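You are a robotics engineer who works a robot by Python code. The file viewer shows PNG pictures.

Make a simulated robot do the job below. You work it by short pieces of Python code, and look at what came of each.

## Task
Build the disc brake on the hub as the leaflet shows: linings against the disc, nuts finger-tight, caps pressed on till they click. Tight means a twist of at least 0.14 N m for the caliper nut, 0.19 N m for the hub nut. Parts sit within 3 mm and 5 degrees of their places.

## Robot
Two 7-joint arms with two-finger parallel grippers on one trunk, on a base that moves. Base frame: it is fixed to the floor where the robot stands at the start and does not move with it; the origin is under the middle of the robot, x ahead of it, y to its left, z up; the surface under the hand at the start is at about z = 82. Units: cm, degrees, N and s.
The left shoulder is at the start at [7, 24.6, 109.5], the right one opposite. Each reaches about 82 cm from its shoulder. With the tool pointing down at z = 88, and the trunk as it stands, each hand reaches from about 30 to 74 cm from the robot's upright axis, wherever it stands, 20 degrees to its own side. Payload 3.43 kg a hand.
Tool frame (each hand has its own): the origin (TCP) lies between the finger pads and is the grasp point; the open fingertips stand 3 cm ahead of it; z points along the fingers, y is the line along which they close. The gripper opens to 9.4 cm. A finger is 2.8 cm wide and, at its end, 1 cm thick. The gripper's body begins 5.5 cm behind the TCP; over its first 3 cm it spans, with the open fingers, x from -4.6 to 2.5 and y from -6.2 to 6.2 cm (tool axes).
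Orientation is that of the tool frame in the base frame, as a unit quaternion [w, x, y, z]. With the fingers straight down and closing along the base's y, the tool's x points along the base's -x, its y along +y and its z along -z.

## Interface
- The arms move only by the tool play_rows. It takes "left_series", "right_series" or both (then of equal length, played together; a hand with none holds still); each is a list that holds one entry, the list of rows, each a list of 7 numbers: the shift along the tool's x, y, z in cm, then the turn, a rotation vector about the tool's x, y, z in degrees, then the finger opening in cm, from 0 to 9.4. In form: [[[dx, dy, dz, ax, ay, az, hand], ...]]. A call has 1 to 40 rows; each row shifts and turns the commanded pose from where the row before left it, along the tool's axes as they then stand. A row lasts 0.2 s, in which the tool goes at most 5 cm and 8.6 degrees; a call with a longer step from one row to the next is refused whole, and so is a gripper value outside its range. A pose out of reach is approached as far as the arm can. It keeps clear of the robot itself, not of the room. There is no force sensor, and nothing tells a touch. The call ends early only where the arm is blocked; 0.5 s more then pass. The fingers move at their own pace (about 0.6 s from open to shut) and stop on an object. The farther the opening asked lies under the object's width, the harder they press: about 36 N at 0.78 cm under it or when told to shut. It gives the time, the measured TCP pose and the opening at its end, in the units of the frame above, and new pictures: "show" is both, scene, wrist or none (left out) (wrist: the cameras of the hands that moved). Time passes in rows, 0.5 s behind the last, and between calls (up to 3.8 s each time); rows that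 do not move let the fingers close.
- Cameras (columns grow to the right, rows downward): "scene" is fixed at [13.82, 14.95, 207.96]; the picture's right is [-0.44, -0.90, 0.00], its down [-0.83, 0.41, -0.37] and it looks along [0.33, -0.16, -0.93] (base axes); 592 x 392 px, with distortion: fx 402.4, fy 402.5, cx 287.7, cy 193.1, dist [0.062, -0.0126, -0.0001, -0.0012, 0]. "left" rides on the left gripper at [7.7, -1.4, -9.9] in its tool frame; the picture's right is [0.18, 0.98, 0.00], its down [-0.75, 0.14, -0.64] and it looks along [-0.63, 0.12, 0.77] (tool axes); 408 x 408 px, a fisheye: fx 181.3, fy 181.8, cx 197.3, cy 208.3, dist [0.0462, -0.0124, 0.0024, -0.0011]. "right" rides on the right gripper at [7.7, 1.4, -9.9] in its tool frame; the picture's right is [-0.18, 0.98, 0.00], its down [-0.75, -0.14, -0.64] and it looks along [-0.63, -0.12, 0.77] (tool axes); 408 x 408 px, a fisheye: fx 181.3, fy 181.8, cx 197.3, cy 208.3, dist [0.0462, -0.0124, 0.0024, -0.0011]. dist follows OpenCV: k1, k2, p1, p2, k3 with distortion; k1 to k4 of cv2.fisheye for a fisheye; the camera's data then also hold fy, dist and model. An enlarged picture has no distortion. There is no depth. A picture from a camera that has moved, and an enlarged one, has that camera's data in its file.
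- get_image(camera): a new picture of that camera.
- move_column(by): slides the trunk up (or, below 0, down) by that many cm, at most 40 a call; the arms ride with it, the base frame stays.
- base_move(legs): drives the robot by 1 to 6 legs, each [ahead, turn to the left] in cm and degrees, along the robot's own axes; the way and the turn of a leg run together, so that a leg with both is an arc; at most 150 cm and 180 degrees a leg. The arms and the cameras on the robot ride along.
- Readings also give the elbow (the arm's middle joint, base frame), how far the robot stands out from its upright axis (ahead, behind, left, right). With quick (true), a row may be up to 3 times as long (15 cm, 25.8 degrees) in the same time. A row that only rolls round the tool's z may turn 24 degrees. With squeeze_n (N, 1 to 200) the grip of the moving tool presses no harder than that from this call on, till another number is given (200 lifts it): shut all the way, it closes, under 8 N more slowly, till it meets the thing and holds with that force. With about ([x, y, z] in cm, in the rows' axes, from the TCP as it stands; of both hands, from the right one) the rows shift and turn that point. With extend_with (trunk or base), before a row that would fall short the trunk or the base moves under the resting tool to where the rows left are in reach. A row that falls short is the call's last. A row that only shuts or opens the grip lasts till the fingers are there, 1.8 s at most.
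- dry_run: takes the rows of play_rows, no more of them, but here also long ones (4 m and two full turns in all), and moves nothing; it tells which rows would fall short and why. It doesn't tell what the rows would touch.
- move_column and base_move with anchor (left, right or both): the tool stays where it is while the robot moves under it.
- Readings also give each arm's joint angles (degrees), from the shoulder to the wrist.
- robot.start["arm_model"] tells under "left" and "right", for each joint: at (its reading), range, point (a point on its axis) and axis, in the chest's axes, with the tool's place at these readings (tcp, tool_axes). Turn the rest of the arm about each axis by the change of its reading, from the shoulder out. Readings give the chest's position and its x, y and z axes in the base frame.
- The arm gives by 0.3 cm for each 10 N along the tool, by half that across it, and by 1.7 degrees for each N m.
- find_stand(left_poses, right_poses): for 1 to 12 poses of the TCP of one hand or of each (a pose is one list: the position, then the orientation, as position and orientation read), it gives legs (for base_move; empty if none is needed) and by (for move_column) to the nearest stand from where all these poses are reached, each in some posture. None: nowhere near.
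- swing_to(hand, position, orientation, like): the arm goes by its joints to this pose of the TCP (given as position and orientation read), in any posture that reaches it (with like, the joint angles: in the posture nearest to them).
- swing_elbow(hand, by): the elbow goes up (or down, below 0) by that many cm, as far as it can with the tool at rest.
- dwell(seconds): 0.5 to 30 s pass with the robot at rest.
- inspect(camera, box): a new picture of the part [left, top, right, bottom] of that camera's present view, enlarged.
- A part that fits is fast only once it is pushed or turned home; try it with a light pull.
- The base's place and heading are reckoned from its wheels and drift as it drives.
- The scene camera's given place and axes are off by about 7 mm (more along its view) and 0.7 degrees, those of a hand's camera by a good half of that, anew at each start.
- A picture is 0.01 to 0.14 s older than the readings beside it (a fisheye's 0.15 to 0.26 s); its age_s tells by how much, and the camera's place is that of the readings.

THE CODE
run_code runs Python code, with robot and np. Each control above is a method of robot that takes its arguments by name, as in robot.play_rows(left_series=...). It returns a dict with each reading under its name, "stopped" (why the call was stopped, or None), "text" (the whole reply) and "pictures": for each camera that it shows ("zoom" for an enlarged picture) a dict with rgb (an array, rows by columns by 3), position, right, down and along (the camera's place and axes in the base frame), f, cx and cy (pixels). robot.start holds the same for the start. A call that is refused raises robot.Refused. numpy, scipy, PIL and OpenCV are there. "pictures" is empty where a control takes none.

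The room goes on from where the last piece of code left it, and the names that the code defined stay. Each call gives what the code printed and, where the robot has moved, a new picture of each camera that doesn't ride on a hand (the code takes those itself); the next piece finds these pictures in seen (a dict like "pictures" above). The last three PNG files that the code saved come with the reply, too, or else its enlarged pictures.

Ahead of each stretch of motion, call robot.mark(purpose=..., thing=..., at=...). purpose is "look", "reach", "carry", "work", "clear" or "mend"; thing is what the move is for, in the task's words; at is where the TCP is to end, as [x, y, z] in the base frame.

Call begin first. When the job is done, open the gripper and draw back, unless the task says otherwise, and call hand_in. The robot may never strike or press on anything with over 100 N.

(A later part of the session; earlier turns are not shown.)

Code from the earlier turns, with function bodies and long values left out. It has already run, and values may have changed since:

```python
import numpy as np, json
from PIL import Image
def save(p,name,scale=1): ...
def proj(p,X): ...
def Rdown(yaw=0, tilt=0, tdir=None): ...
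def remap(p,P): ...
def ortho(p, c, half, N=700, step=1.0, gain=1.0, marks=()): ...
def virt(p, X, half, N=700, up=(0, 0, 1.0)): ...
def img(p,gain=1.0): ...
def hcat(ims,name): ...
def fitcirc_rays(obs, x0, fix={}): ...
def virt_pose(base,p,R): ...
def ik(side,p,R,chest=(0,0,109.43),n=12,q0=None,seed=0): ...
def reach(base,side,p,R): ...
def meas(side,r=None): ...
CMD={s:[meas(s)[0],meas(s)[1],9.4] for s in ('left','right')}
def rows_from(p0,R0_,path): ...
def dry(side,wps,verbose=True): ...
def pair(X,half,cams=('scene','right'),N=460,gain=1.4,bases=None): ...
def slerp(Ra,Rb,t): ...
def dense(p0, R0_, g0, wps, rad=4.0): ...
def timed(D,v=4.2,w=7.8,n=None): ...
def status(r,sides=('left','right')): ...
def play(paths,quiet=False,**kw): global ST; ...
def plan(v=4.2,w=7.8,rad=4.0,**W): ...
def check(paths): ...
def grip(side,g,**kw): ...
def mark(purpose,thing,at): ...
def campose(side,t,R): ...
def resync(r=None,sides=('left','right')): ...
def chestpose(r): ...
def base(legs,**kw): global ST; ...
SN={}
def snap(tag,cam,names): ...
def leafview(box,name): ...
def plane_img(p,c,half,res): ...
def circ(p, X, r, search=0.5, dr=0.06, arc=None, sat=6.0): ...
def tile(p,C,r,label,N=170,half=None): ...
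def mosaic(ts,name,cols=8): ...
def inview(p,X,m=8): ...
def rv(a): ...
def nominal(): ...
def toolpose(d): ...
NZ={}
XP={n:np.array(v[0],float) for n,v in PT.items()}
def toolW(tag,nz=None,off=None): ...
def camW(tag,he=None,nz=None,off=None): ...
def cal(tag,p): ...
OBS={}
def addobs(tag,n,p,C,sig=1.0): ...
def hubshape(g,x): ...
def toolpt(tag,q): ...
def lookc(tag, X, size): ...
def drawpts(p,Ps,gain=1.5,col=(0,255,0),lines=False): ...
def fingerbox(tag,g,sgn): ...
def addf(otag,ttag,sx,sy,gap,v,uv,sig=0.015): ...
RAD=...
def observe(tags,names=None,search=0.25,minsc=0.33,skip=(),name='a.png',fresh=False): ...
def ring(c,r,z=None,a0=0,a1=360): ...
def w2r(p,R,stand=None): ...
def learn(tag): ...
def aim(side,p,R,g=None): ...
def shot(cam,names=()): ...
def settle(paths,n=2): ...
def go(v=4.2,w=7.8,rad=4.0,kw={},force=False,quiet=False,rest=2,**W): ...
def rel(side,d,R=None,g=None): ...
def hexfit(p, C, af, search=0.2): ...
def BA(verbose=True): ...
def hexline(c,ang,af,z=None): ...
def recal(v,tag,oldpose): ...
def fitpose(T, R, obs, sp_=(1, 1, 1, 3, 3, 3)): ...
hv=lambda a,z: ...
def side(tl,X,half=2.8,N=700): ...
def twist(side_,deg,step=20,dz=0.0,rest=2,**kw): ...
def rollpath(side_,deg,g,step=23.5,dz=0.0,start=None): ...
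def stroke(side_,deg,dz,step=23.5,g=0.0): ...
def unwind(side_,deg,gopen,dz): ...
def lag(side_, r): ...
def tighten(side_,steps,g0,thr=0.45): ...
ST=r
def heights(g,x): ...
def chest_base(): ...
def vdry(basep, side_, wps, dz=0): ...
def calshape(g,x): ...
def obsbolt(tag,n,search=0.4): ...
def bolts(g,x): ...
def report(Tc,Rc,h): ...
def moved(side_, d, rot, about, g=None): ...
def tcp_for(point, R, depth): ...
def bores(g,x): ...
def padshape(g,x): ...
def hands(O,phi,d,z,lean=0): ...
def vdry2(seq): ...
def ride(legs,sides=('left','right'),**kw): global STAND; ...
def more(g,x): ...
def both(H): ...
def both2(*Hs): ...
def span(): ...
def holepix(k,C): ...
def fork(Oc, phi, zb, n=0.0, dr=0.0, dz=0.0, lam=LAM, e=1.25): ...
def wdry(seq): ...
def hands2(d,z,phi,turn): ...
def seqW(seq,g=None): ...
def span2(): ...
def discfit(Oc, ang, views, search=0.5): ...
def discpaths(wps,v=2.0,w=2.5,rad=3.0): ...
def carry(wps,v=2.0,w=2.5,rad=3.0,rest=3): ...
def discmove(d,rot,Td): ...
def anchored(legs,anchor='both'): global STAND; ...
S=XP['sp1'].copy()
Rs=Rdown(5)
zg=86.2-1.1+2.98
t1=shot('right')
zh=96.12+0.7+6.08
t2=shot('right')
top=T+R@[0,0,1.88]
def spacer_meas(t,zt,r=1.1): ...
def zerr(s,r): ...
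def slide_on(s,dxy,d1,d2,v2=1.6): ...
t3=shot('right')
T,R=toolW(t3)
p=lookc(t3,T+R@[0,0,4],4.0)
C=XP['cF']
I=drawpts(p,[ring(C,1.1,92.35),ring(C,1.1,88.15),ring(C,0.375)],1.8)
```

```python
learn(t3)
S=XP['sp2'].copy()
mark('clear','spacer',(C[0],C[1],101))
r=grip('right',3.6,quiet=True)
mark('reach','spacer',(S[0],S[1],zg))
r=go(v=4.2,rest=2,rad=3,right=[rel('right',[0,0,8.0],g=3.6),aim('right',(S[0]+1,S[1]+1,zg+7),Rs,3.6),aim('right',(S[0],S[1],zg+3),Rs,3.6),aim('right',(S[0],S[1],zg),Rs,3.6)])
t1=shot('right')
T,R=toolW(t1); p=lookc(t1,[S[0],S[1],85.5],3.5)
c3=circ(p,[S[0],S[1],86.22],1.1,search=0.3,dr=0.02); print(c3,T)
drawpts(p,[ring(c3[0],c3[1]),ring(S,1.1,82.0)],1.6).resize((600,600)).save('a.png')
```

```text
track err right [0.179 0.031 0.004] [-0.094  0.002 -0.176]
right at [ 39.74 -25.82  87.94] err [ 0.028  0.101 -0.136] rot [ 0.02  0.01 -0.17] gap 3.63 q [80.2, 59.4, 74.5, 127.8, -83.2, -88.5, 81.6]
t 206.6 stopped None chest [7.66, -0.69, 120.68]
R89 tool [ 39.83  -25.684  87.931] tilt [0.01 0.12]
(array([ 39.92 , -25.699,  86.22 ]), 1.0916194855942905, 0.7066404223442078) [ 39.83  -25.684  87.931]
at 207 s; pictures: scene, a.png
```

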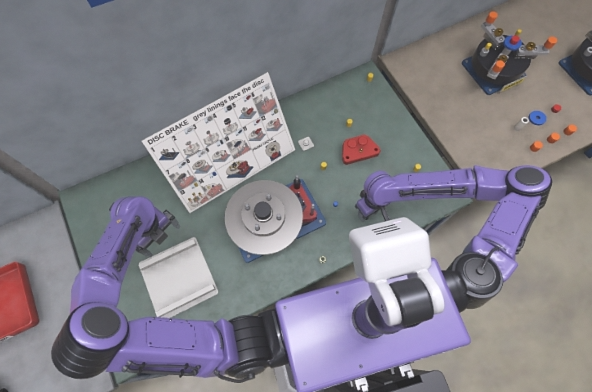

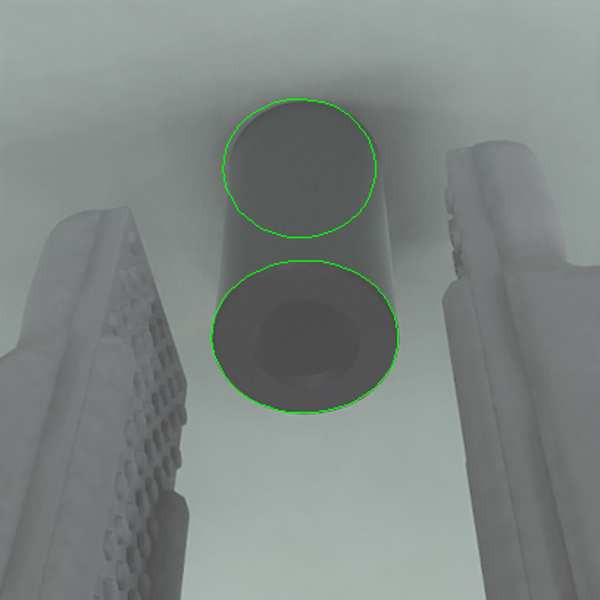

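```python
C=XP['cN']; zt=T[2]-86.22; zh=96.12+0.7+4.2+zt
mark('carry','spacer',(C[0],C[1],zh-8.65))
r=grip('right',0.0)
r=go(v=4.0,rest=3,right=[aim('right',(S[0]+.3,S[1]+.5,zg+7),Rs,0),aim('right',(C[0]-1.5,C[1]-4,zh+.3),Rs,0),aim('right',(C[0]-0.05,C[1],zh),Rs,0)])
t2=shot('right')
observe([t2],['wNR','wFR','blue','wNL','cF'],fresh=True,search=0.3,name='b.png'); obsbolt(t2,'boltN'); BA(0)
print(toolW(t2)[0],zt); cc=spacer_meas(t2,zt); print(XP['cN'])
```

```text
right at [ 39.74 -25.84  87.91] err [ 0.028  0.081 -0.166] rot [ 0.02  0.01 -0.17] gap 2.13 q [80.2, 59.4, 74.4, 127.7, -83.2, -88.5, 81.6]
t 207.2 stopped None chest [7.66, -0.7, 120.68]
right at [ 46.92  -9.42 102.68] err [ 0.128  0.005 -0.047] rot [ 0.02  0.01 -0.17] gap 2.13 q [99.0, 24.8, 83.9, 110.1, -51.2, -102.4, 100.4]
t 209.7 stopped None chest [7.61, -0.58, 120.36]
R90 tool [ 47.011  -9.18  102.708] tilt [0.03 0.14]
R90 boltN [0.106 0.129 0.   ] 0.9 0.63
[ 46.911  -9.279 102.729] 1.7110094515575867
top bore (array([ 47.026,  -9.264, 101.018]), 0.638091410136436, 0.3728562295436859) 
top rim (array([ 46.986,  -9.26 , 101.018]), 1.090990006544516, 0.699438214302063) 
bottom (array([46.997, -9.264, 96.818]), 1.0962614748452157, 0.5503188967704773)
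[47.034 -9.266 96.121]
at 210 s; pictures: scene, b.png, a.png
```

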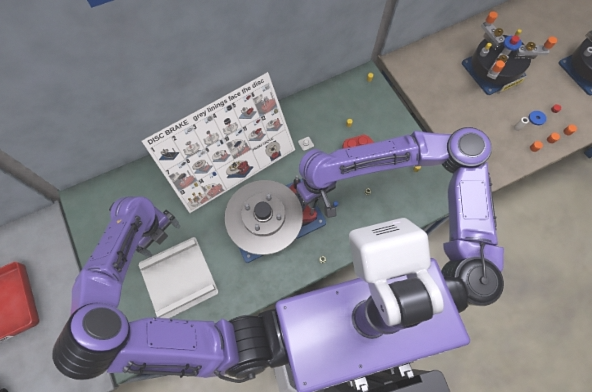

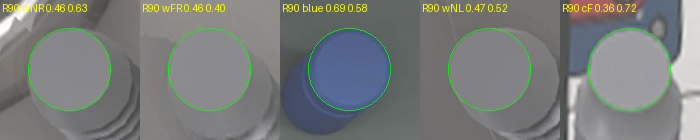

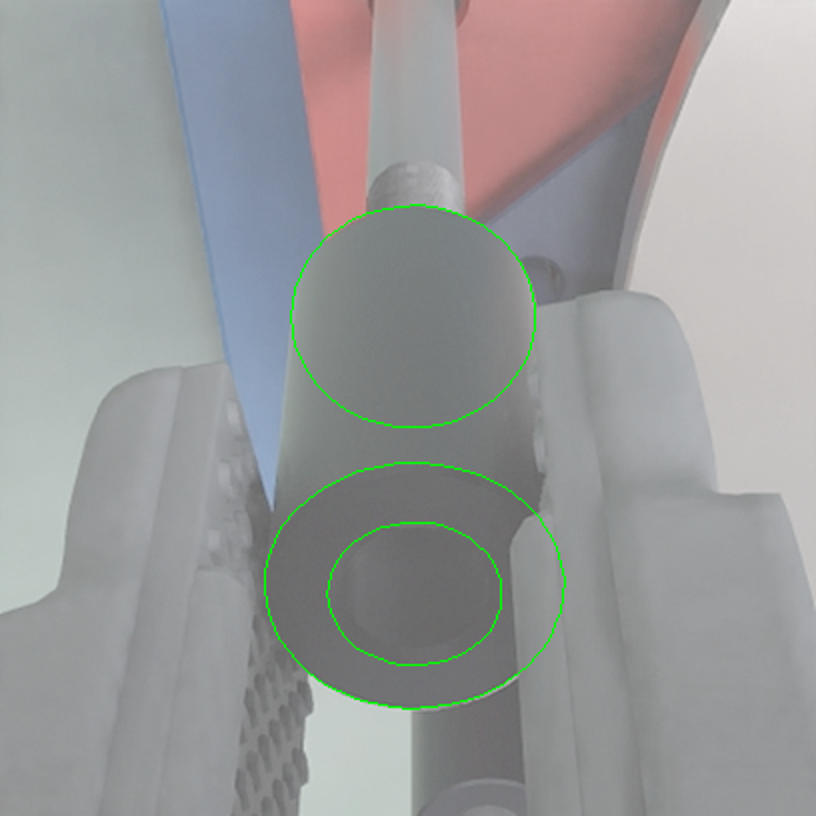

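```python
print(slide_on('right',(0.02,0.0),1.8,6.82))
t3=shot('right'); T,R=toolW(t3)
p=lookc(t3,T+R@[0,0,4],4.5); C=XP['cN']
I=drawpts(p,[ring(C,1.1,92.35),ring(C,1.1,88.15),ring(C,0.375)],1.8); I.resize((816,816)).save('a.png')
tl=shot('left'); 
P=(XP['oA']+XP['oB'])/2
p=lookc(tl,P+[0.4,2.2,0],6.5); ortho(p,P+[0.4,2.2,0],6.5,800,gain=1.5,marks=[(*XP['oA'][:2],.42),(*XP['oB'][:2],.42)]).save('b.png')
```

```text
right at [ 47.06  -9.48 100.82] err [ 0.248 -0.055 -0.107] rot [ 0.03 -0.11 -0.17] gap 2.13 q [97.5, 24.4, 82.4, 110.0, -54.2, -100.4, 99.9]
t 211.2 stopped None chest [7.62, -0.58, 120.36]
right at [46.93 -9.38 94.58] err [ 0.118  0.045 -0.027] rot [ 0.15 -0.22 -0.06] gap 2.13 q [89.4, 24.1, 79.8, 109.1, -65.1, -96.0, 98.4]
t 212.9 stopped None chest [7.65, -0.55, 120.31]
right at [46.95 -9.43 94.11] err [ 0.138 -0.005  0.003] rot [ 0.14 -0.1  -0.17] gap 2.13 q [89.1, 23.8, 79.4, 108.7, -65.5, -95.6, 98.1]
t 213.9 stopped None chest [7.61, -0.58, 120.32]
True
R91 tool [46.908 -9.284 94.121] tilt [0.1  0.13]
L92 tool [ 56.466  33.548 101.06 ] tilt [-0.07 -0.26]
at 214 s; pictures: scene, a.png, b.png
```

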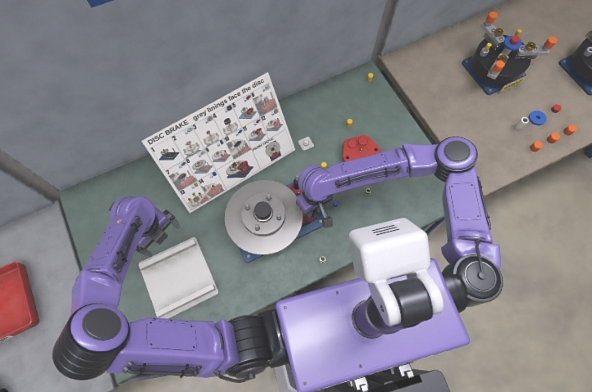

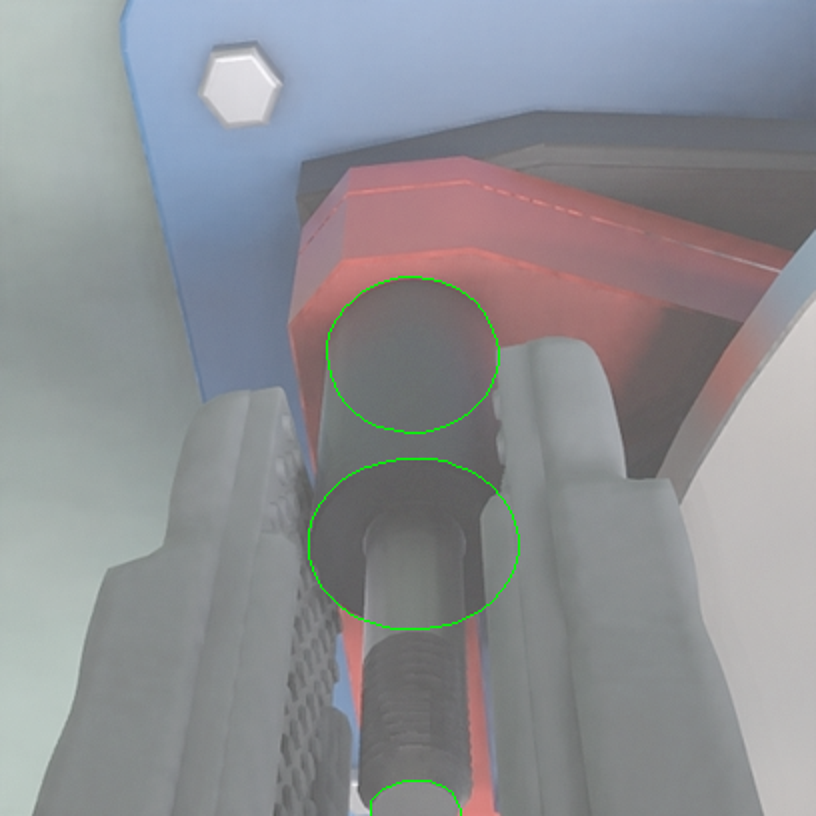

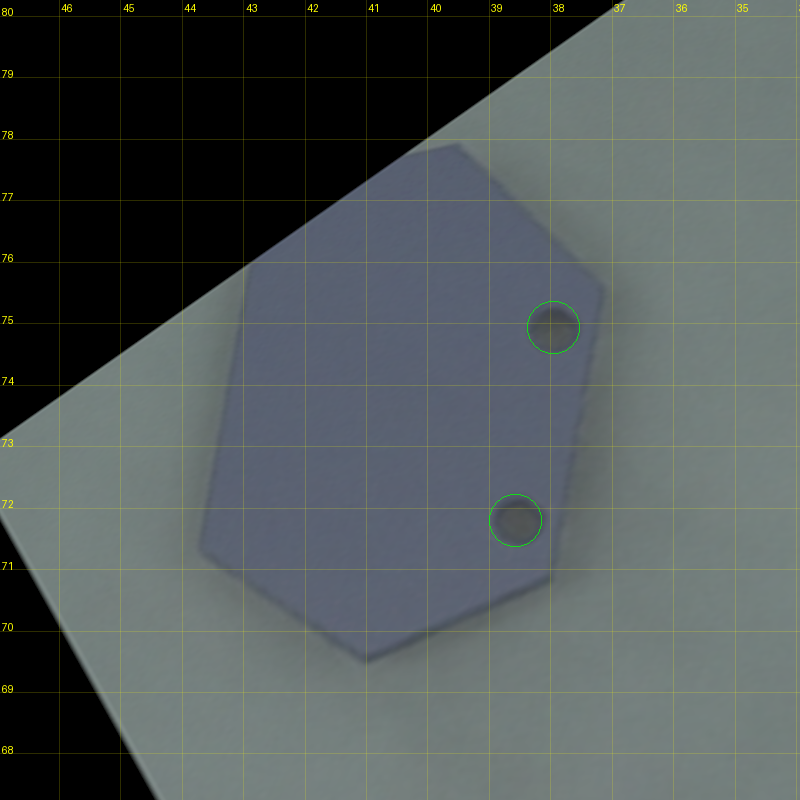

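```python
learn(t3)
for n in ('sp1','sp2'): RAD.pop(n,None)
def frame2(A,B,fwd_hint):
    c=(A+B)/2; u=(B-A)[:2]/np.linalg.norm((B-A)[:2]); f=np.array([-u[1],u[0]])
    if f@[np.cos(np.radians(fwd_hint)),np.sin(np.radians(fwd_hint))]<0: f=-f
    return c,np.array([f[0],f[1],0]),float(np.degrees(np.arctan2(f[1],f[0])))
cP,fP,aP=frame2(XP['oA'],XP['oB'],79); cU,fU,aU=frame2(XP['uA'],XP['uB'],-10); print(cP,aP,cU,aU)
GP=cP+fP*2.1; GU=cU+fU*2.65
mark('clear','spacer',(C[0],C[1],101))
r=grip('right',3.1,quiet=True)
mark('reach','outer pad',(GP[0],GP[1],85.4))
RP=Rdown(aP+180); RU=Rdown(aU+90)
r=go(v=4.2,rest=3,rad=3,right=[rel('right',[0,0,8.0],g=3.1),aim('right',(GU[0]-2,GU[1]+4,97),Rdown(aU+80),9.4),aim('right',(GU[0],GU[1],90.5),RU,9.4)],
     left=[aim('left',(GP[0]-2,GP[1]-0.5,93),Rdown(aP+175),9.4),aim('left',(GP[0],GP[1],87.6),RP,9.4)])
tl=shot('left'); tr=shot('right')
hcat([img(SN[tl]['full'],1.2).resize((700,700)),img(SN[tr]['full'],1.2).resize((700,700))],'a.png')
```

```text
track err right [0.107 0.041 0.014] [ 0.035 -0.095 -0.206]
[73.368 38.263 83.444] 78.82128428325083 [ 59.695 -35.422  84.441] -9.873106694759969
right at [ 62.31 -35.8   90.33] err [ 0.137  0.238 -0.156] rot [ 0.14  0.14 -0.07] gap 9.38 q [72.0, 36.5, 100.2, 69.6, -71.4, -101.9, -27.2]
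left at [73.87 40.19 87.65] err [0.043 0.036 0.102] rot [-0.24  0.21 -0.18] gap 9.39 q [104.6, 38.2, 12.4, 49.9, -8.2, -64.9, -92.0]
t 218.0 stopped None chest [7.48, -0.54, 120.57]
L93 tool [73.689 40.239 87.671] tilt [-0.2  -0.26]
R94 tool [ 62.348 -35.661  90.306] tilt [-0.18  0.12]
at 218 s; pictures: scene, a.png
```

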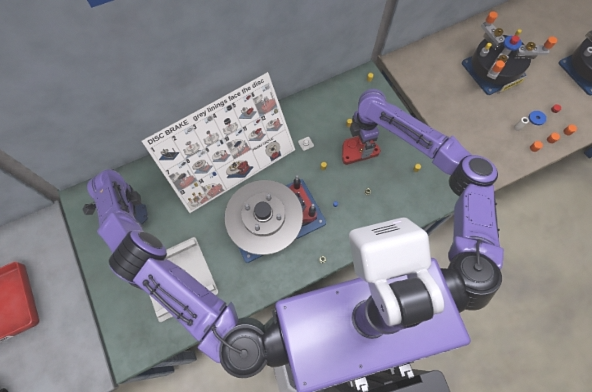

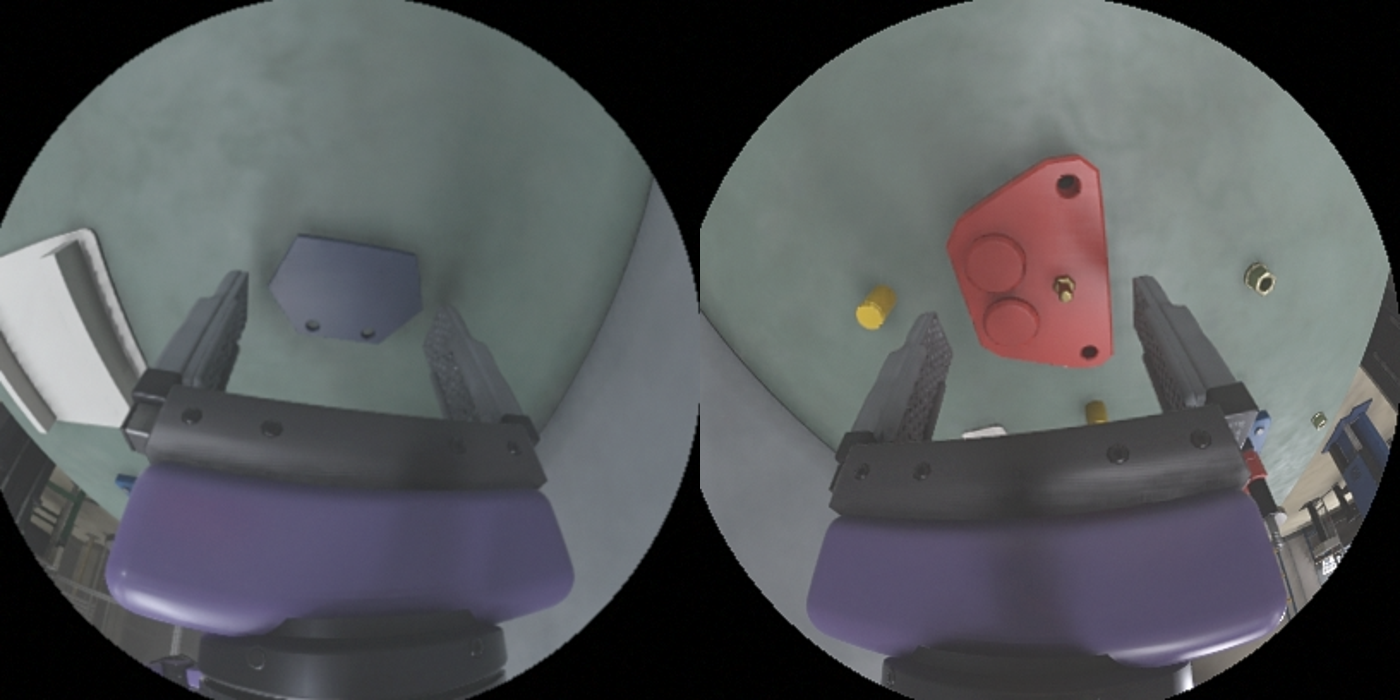

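```python
observe([tl],['oA','oB'],fresh=True,search=0.35,name='c.png',minsc=0.25)
observe([tr],['uA','uB','yel2'],fresh=True,search=0.35,name='d.png')
BA(0); print(XP['oA'],XP['oB'],np.linalg.norm(XP['oA']-XP['oB']),toolW(tl)[0])
p=lookc(tl,[GP[0],GP[1],83.4],5.8); I1=ortho(p,[GP[0],GP[1],83.42],5.5,800,gain=1.6,marks=[(*XP['oA'][:2],.42),(*XP['oB'][:2],.42)]); I1.save('a.png')
p=lookc(tr,[GU[0],GU[1],84.45],8.5); I2=ortho(p,[GU[0],GU[1],84.45],8,900,gain=1.4,marks=[(*XP['uA'][:2],.57),(*XP['uB'][:2],.57)]); I2.save('b.png')
hcat([Image.open('c.png'),Image.open('d.png')],'c.png')
```

```text
[74.981 38.003 83.421] [71.836 38.581 83.424] 3.1977045867274336 [73.509 40.299 87.666]
at 218 s; pictures: a.png, b.png, c.png
```

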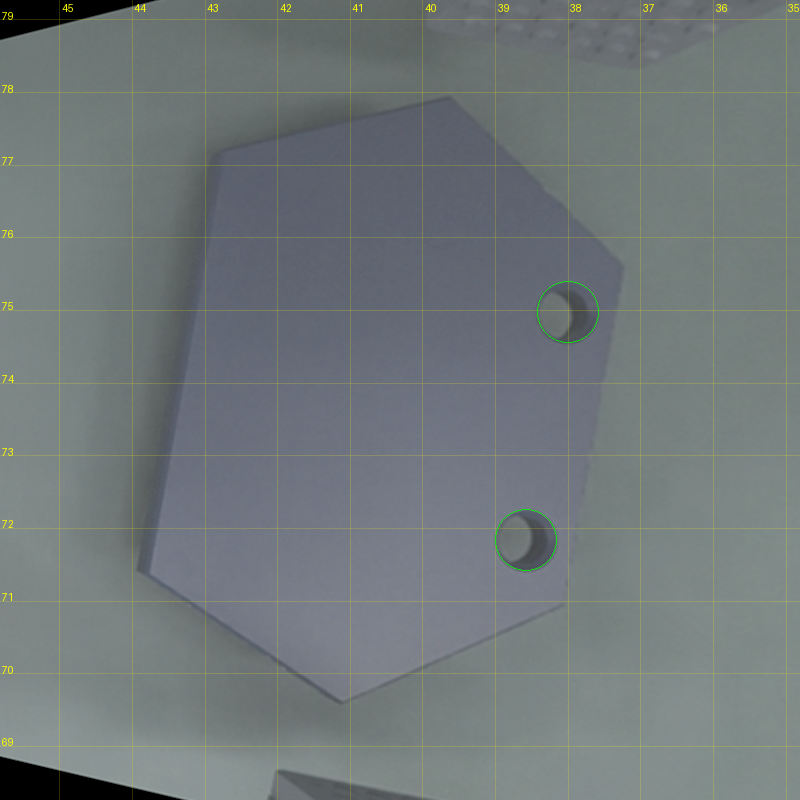

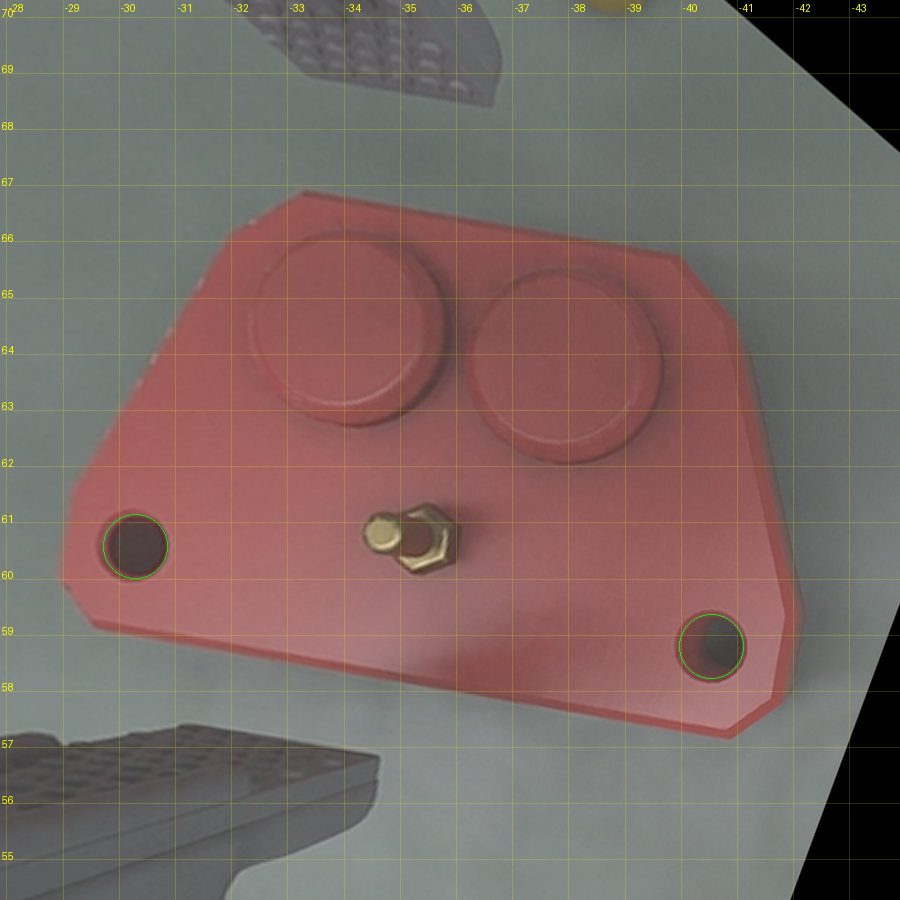

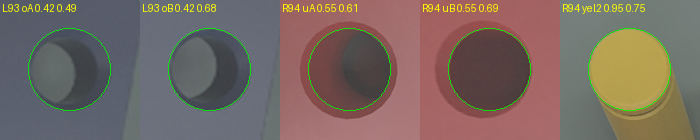

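```python
learn(tl); learn(tr)
for n in ('oA','oB'): RAD.pop(n,None)
GP=np.array([73.76,40.36,85.4]); RP=Rdown(259.7)
r=go(v=1.2,rest=1,rad=0.5,left=[aim('left',GP+[0,0,1.2],RP,9.4),aim('left',GP,RP,9.4)])
r=grip('left',0.0)
r=play(settle({'left':[tuple(CMD['left'])]},0),quiet=True) if False else r
t1=shot('left'); T,R=toolW(t1)
p=lookc(t1,[GP[0],GP[1],83.4],6.0); ortho(p,[GP[0],GP[1],83.42],5.8,800,gain=1.6,marks=[(*XP['oA'][:2],.42),(*XP['oB'][:2],.42)]).save('a.png')
```

```text
track err left [-0.159 -0.009  0.118] [-0.271  0.153 -0.217]
track err right [ 0.1    0.216 -0.185] [ 0.154  0.089 -0.043]
left at [74.03 40.35 85.33] err [-0.048  0.135  0.048] rot [ 0.05  0.12 -0.24] gap 9.39 q [98.9, 36.9, 14.0, 44.9, -6.6, -64.3, -92.2]
t 219.3 stopped None chest [7.49, -0.54, 120.57]
left at [74.02 40.36 85.33] err [-0.058  0.145  0.048] rot [ 0.05  0.12 -0.24] gap 8.51 q [98.8, 36.9, 14.1, 44.8, -6.6, -64.5, -92.2]
t 220.1 stopped None chest [7.47, -0.54, 120.57]
L95 tool [73.862 40.473 85.347] tilt [-0.02  0.34]
at 220 s; pictures: scene, a.png
```

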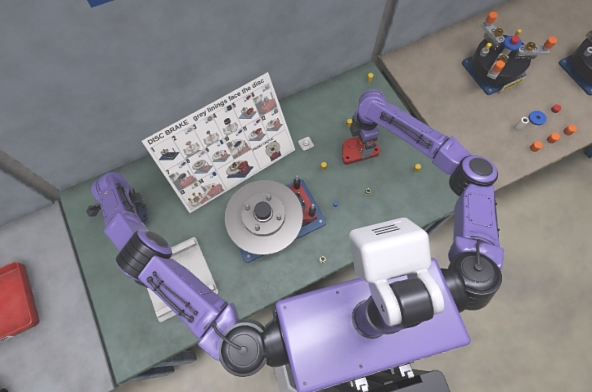

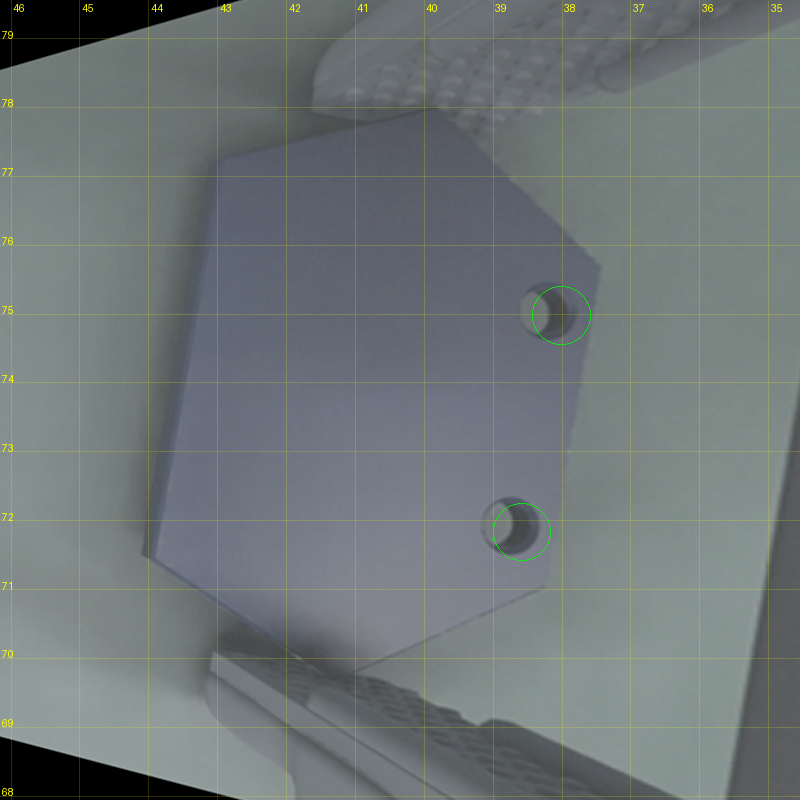

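```python
hA=circ(p,XP['oA']+[.05,.18,0],0.42,search=0.15,dr=0.02,sat=3); hB=circ(p,XP['oB']+[.08,.16,0],0.42,search=0.15,dr=0.02,sat=3)
print(hA,hB,np.linalg.norm(hA[0]-hB[0]))
mA=R.T@(hA[0]-T); mB=R.T@(hB[0]-T); print(mA,mB)
RPP=Rdown(270); mid=(mA+mB)/2
PM=(XP['pinF']+XP['pinN'])/2; print(PM)
Th=np.array([PM[0],PM[1],93.4])-RPP@mid; print(Th)
mark('carry','outer pad',Th-[0,0,1.1])
r=go(v=4.0,rest=3,rad=3.5,left=[aim('left',GP+[-1,-1,8],RP,0),aim('left',(55,13,102),Rdown(268),0),aim('left',(Th[0],Th[1]+0.3,102),RPP,0),aim('left',Th+[0,0,2],RPP,0),aim('left',Th,RPP,0)])
t2=shot('left'); save(SN[t2]['full'],'a.png',2)
observe([t2],['wNR','wFR','wNL','wFL','cF','cN','blue','yel3'],fresh=True,search=0.35,name='b.png')
```

```text
(array([75.058, 38.193, 83.421]), 0.41429074068490196, 0.6145204305648804) (array([71.932, 38.765, 83.424]), 0.424947154853046, 0.8329510688781738) 3.178137589916756
[-2.043  1.585  1.912] [-2.034 -1.594  1.914]
[52.235 -8.122 92.25 ]
[52.24  -6.083 95.313]
left at [52.5  -6.01 95.34] err [0.051 0.168 0.146] rot [-0.11 -0.01 -0.  ] gap 8.51 q [138.4, -13.1, 26.4, 101.8, -3.5, -42.3, -28.1]
t 224.4 stopped None chest [7.48, -0.58, 120.52]
L96 tool [52.384 -5.91  95.324] tilt [0.19 0.19]
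at 224 s; pictures: scene, a.png, b.png
```

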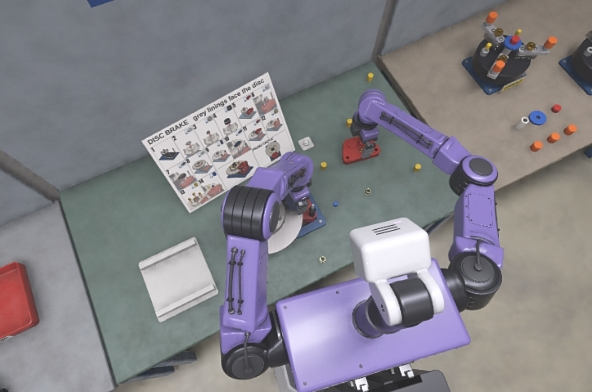

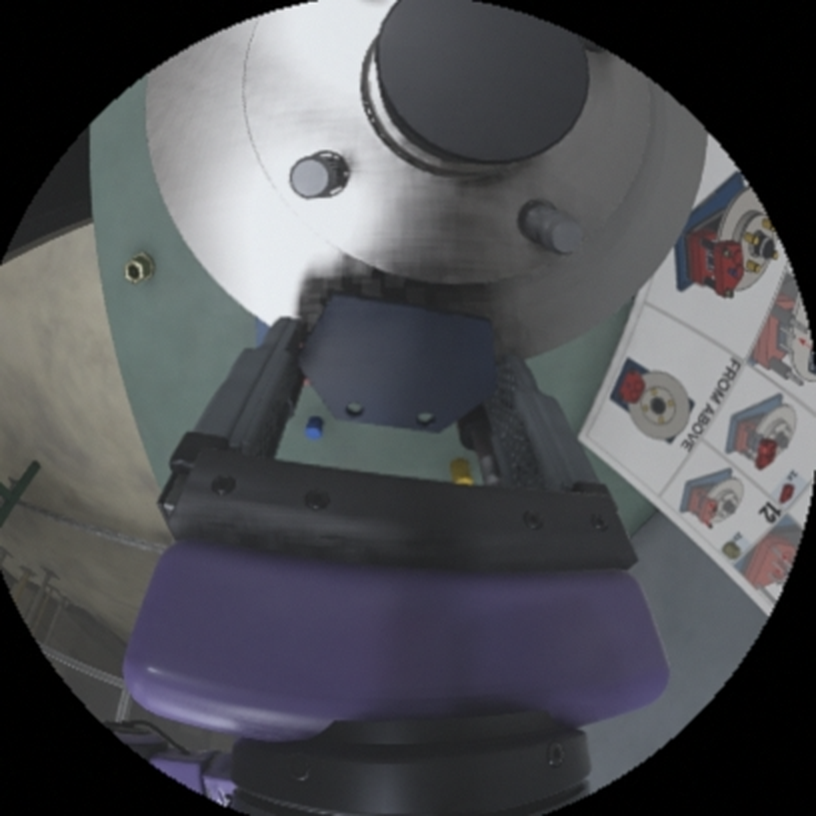

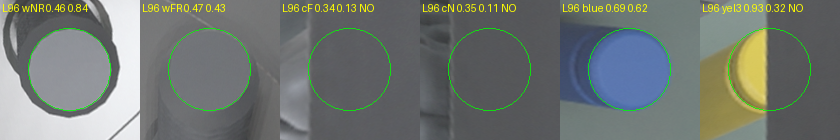

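```python
BA(0); T,R=toolW(t2); print(T,NZ[t2])
p=lookc(t2,T+R@mid,3.0)
hA=circ(p,T+R@mA,0.42,search=0.15,dr=0.02,sat=3); hB=circ(p,T+R@mB,0.42,search=0.15,dr=0.02,sat=3)
print(hA,hB,np.linalg.norm(hA[0]-hB[0])); print(R.T@(hA[0]-T),R.T@(hB[0]-T)); print(XP['pinF'],XP['pinN'])
drawpts(p,[ring(hA[0],.42),ring(hB[0],.42),ring(XP['pinF'],.3),ring(XP['pinN'],.3)],2.0).resize((816,816)).save('a.png')
tr2=shot('right'); print(proj(cal(tr2,'full'),PM)); save(lookc(tr2,PM,8),'b.png',2)
sc=shot('scene'); save(lookc(sc,PM,9),'c.png',1.5)
```

```text
[52.453 -5.89  95.382] [ 0.058  0.014  0.057 -0.034  0.002 -0.014]
(array([54.05 , -7.931, 93.47 ]), 0.41859932151194607, 0.6002336740493774) (array([50.878, -7.959, 93.457]), 0.41361502113163595, 0.7591249942779541) 3.1719037113581052
[-2.051  1.583  1.912] [-2.069 -1.589  1.914]
[53.835 -8.122 92.25 ] [50.635 -8.122 92.25 ]
R97 tool [ 62.364 -35.751  90.232] tilt [-0.16  0.12]
[[304.507 312.104]]
at 224 s; pictures: a.png, b.png, c.png
```

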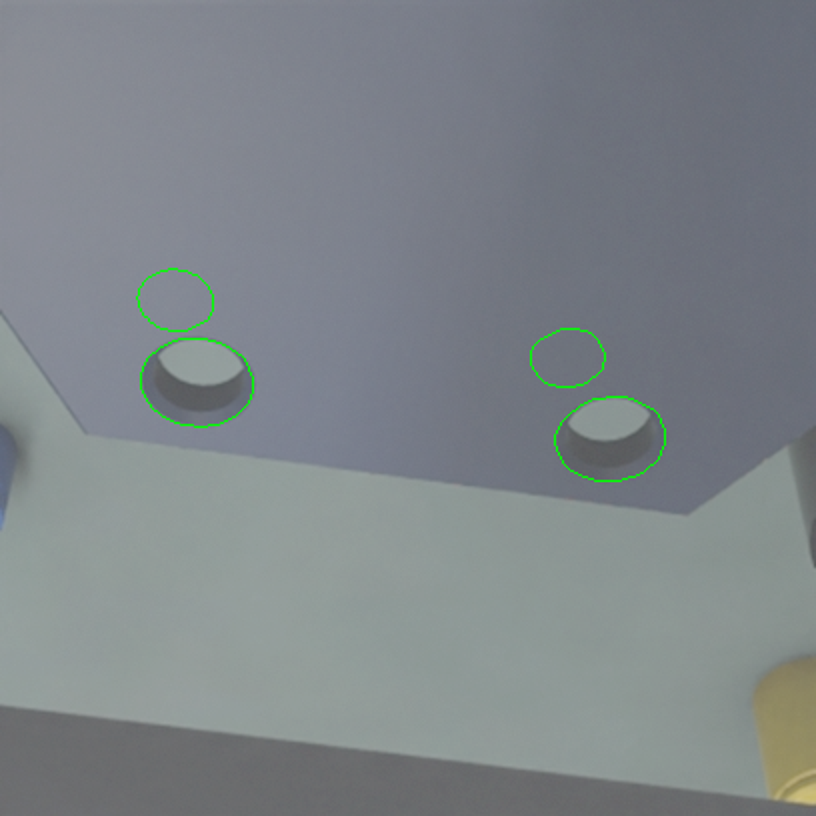

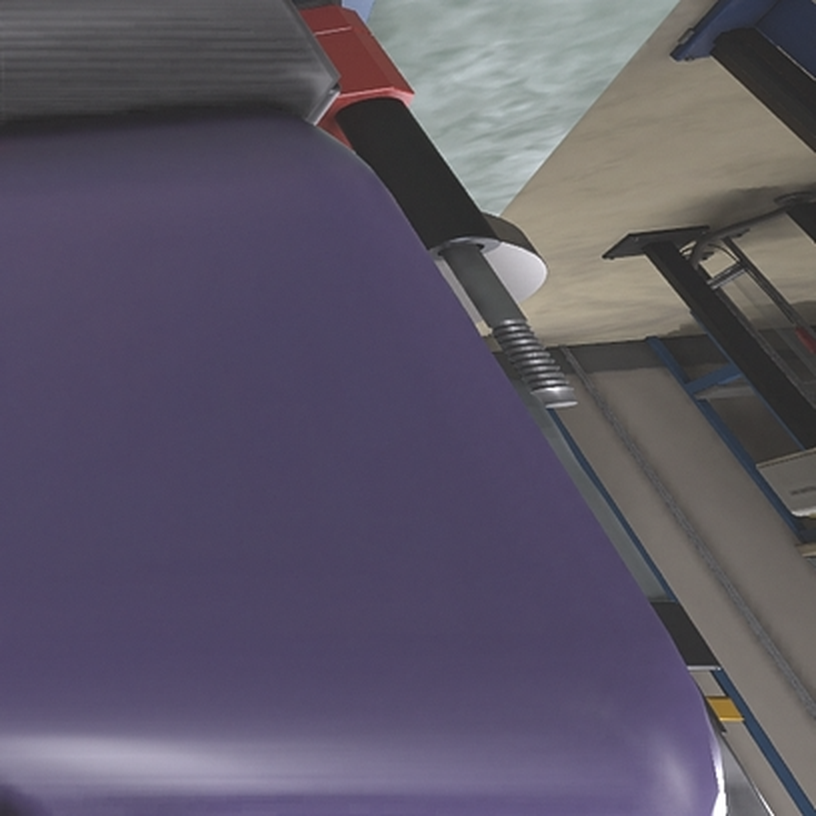

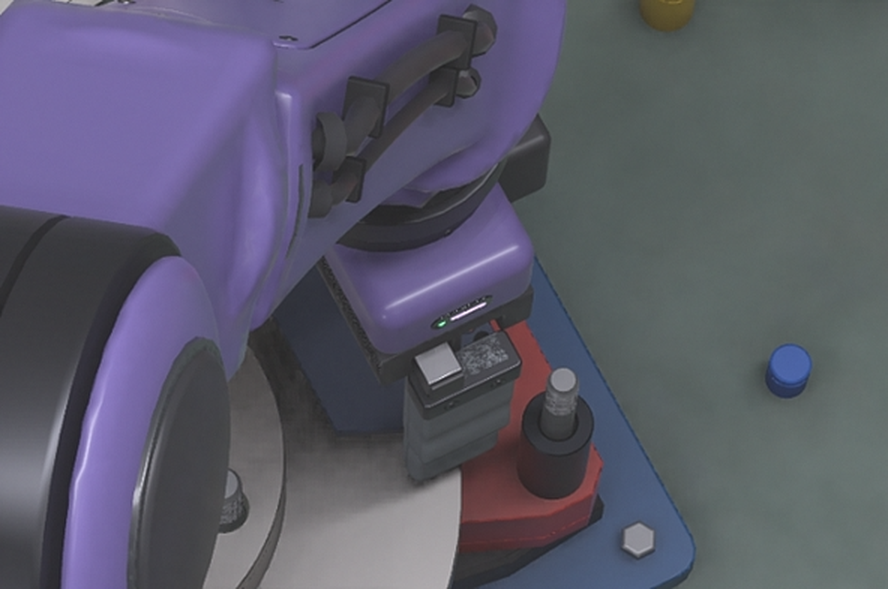

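```python
hm=(hA[0]+hB[0])/2
r=go(v=0.4,rest=3,left=[moved('left',[-0.229,-0.137,-0.4],[0,0,-0.5],hm,0)])
t3=shot('left'); observe([t3],['wNR','wFR','blue'],fresh=True,search=0.25,name='b.png'); BA(0)
T,R=toolW(t3); print(T)
p=lookc(t3,T+R@mid,3.0)
hA=circ(p,T+R@mA,0.42,search=0.15,dr=0.02,sat=3); hB=circ(p,T+R@mB,0.42,search=0.15,dr=0.02,sat=3)
print(hA,hB)
drawpts(p,[ring(XP['pinF'],.17),ring(XP['pinN'],.17)],2.0).resize((816,816)).save('a.png')
```

```text
left at [52.23 -6.15 94.87] err [-0.008  0.165  0.076] rot [-0.03  0.07 -0.07] gap 8.51 q [137.9, -13.6, 26.5, 101.8, -3.8, -41.7, -28.3]
t 225.7 stopped None chest [7.5, -0.57, 120.52]
L99 tool [52.174 -6.062 94.849] tilt [0.05 0.28]
[52.178 -6.059 94.895]
(array([53.75 , -8.108, 92.976]), 0.421704977632489, 0.5641734004020691) (array([50.577, -8.099, 92.971]), 0.42270447709197717, 0.7756319046020508)
at 226 s; pictures: scene, b.png, a.png
```

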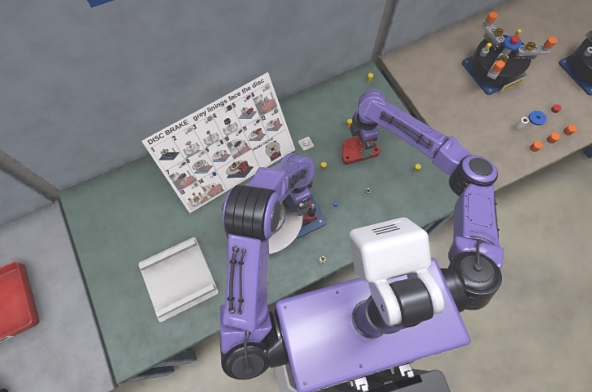

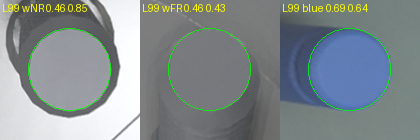

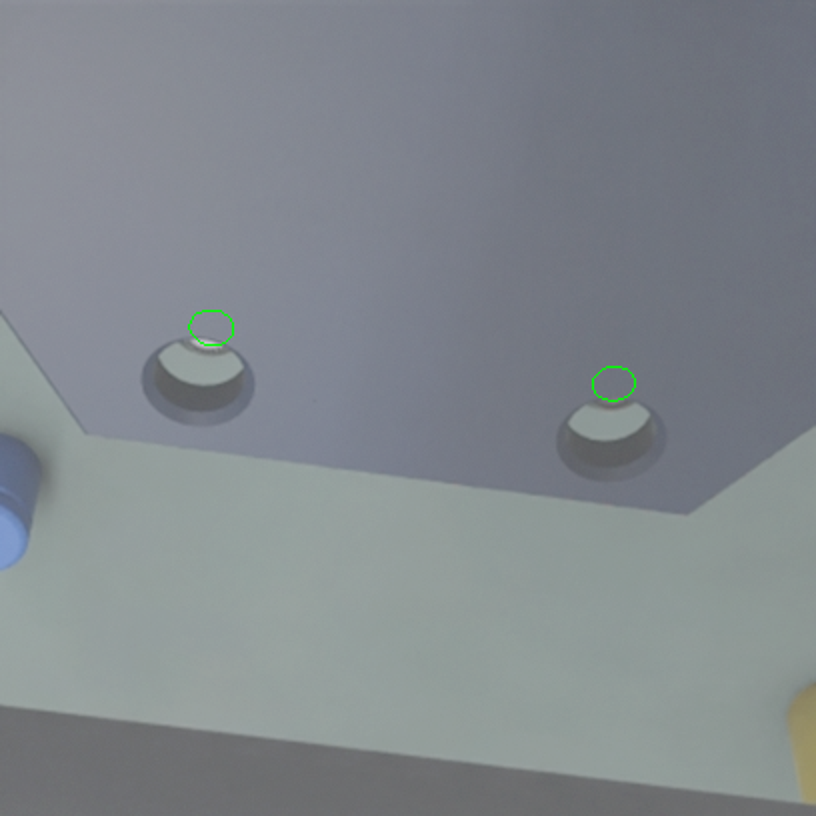

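```python
r=go(v=0.25,rest=3,rad=0.1,left=[rel('left',[0.05,0.0,-0.12]),rel('left',[0.05,0.0,-0.7])])
t4=shot('left'); observe([t4],['wNR','wFR','blue'],fresh=True,search=0.25,name='b.png'); BA(0)
T,R=toolW(t4); print(T)
p=lookc(t4,T+R@mid,3.0)
hA=circ(p,T+R@mA,0.42,search=0.15,dr=0.02,sat=3); hB=circ(p,T+R@mB,0.42,search=0.15,dr=0.02,sat=3)
print(hA,hB)
drawpts(p,[ring(XP['pinF'],.17),ring(XP['pinN'],.17)],2.0).resize((816,816)).save('a.png')
```

```text
left at [52.39 -6.03 94.41] err [0.102 0.285 0.316] rot [-0.03  0.07 -0.15] gap 8.51 q [137.0, -13.7, 26.1, 101.3, -4.0, -41.4, -28.5]
t 227.4 stopped None chest [7.53, -0.66, 120.45]
L100 tool [52.308 -6.03  94.419] tilt [0.05 0.21]
[52.262 -5.996 94.44 ]
(array([53.829, -8.045, 92.522]), 0.4212569609792564, 0.609458863735199) (array([50.658, -8.035, 92.518]), 0.42211613853087715, 0.7907603979110718)
at 227 s; pictures: scene, b.png, a.png
```

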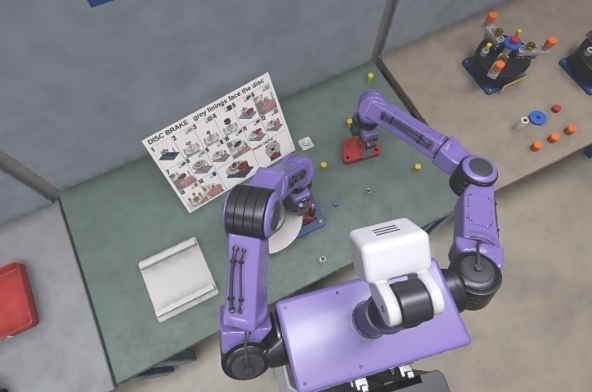

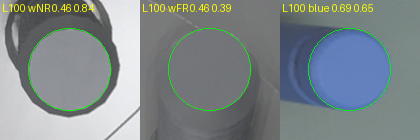

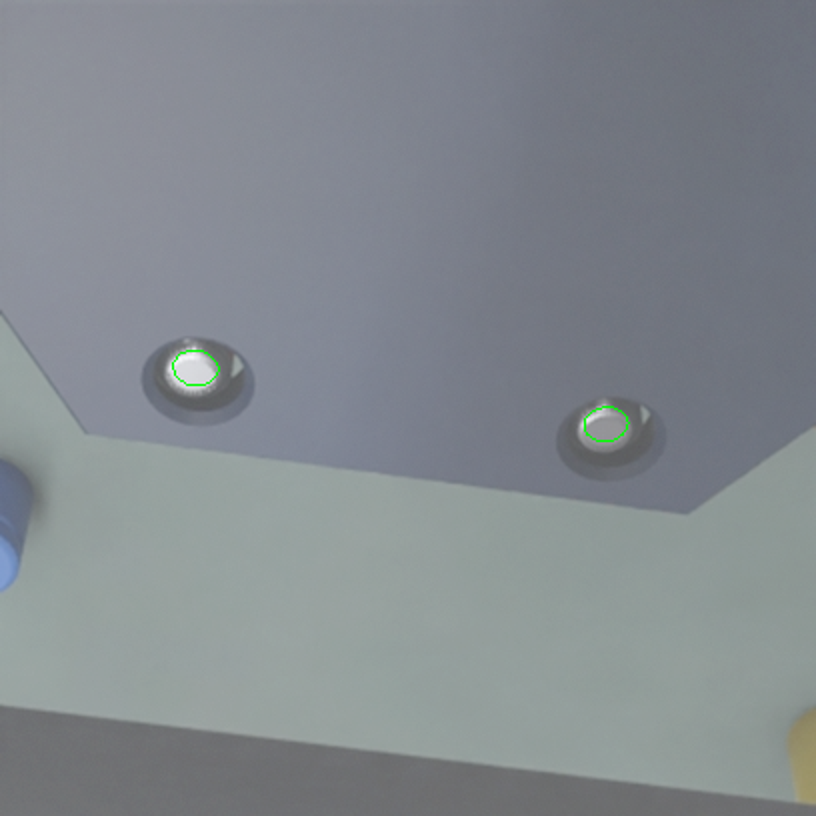

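```python
mark('clear','outer pad',(52.2,-6,101))
r=play({'left':[rel('left',[0,0,0.2],g=9.4)]*2})
t5=shot('left'); observe([t5],['wNR','wFR','blue'],fresh=True,search=0.25,name='b.png'); BA(0)
T,R=toolW(t5); print(T)
p=lookc(t5,T+R@mid,3.0)
for z in (92.5,92.4,92.3,92.2):
    hA=circ(p,[53.835,-8.122,z],0.42,search=0.25,dr=0.02,sat=3); hB=circ(p,[50.635,-8.122,z],0.42,search=0.25,dr=0.02,sat=3)
    print(z,hA,hB,np.linalg.norm(hA[0]-hB[0]))
drawpts(p,[ring(XP['pinF'],.17),ring(XP['pinN'],.17)],2.0).resize((816,816)).save('a.png')
tr2=shot('right'); p=lookc(tr2,[45,-5,90.5],3.5)
Hc=np.array([52.235,4.74,0])
drawpts(p,[ring(Hc,12,90.9,180,270),ring(Hc,12,89.7,180,270),ring(XP['cN'],1.1,92.35),ring(XP['cN'],1.1,88.15),ring(XP['cN'],0.375)],1.5).resize((816,816)).save('c.png')
```

```text
left at [52.23 -6.31 94.27] err [-0.058  0.005 -0.024] rot [-0.03  0.07 -0.07] gap 9.41 q [137.0, -13.9, 26.2, 101.5, -4.0, -41.1, -28.4]
t 228.1 stopped None chest [7.58, -0.69, 120.45]
L101 tool [52.13  -6.148 94.308] tilt [0.03 0.25]
[52.206 -6.076 94.287]
92.5 (array([53.834, -8.068, 92.5  ]), 0.42329724619134645, 0.6009791493415833) (array([50.654, -8.053, 92.5  ]), 0.42260182464559987, 0.7948005795478821) 3.1796775685394247
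92.4 (array([53.861, -8.148, 92.4  ]), 0.4263354915122349, 0.6071763038635254) (array([50.655, -8.132, 92.4  ]), 0.42633905855875837, 0.7925467491149902) 3.205980534427547
92.3 (array([53.888, -8.228, 92.3  ]), 0.43010193970487015, 0.6103677749633789) (array([50.657, -8.212, 92.3  ]), 0.4293155815784127, 0.7921769022941589) 3.2313912726207605
92.2 (array([53.916, -8.308, 92.2  ]), 0.43340640457132157, 0.6045882701873779) (array([50.658, -8.293, 92.2  ]), 0.43294620920490107, 0.784595251083374) 3.2577821609908737
R102 tool [ 62.354 -35.729  90.242] tilt [-0.16  0.12]
at 228 s; pictures: scene, b.png, a.png, c.png
```

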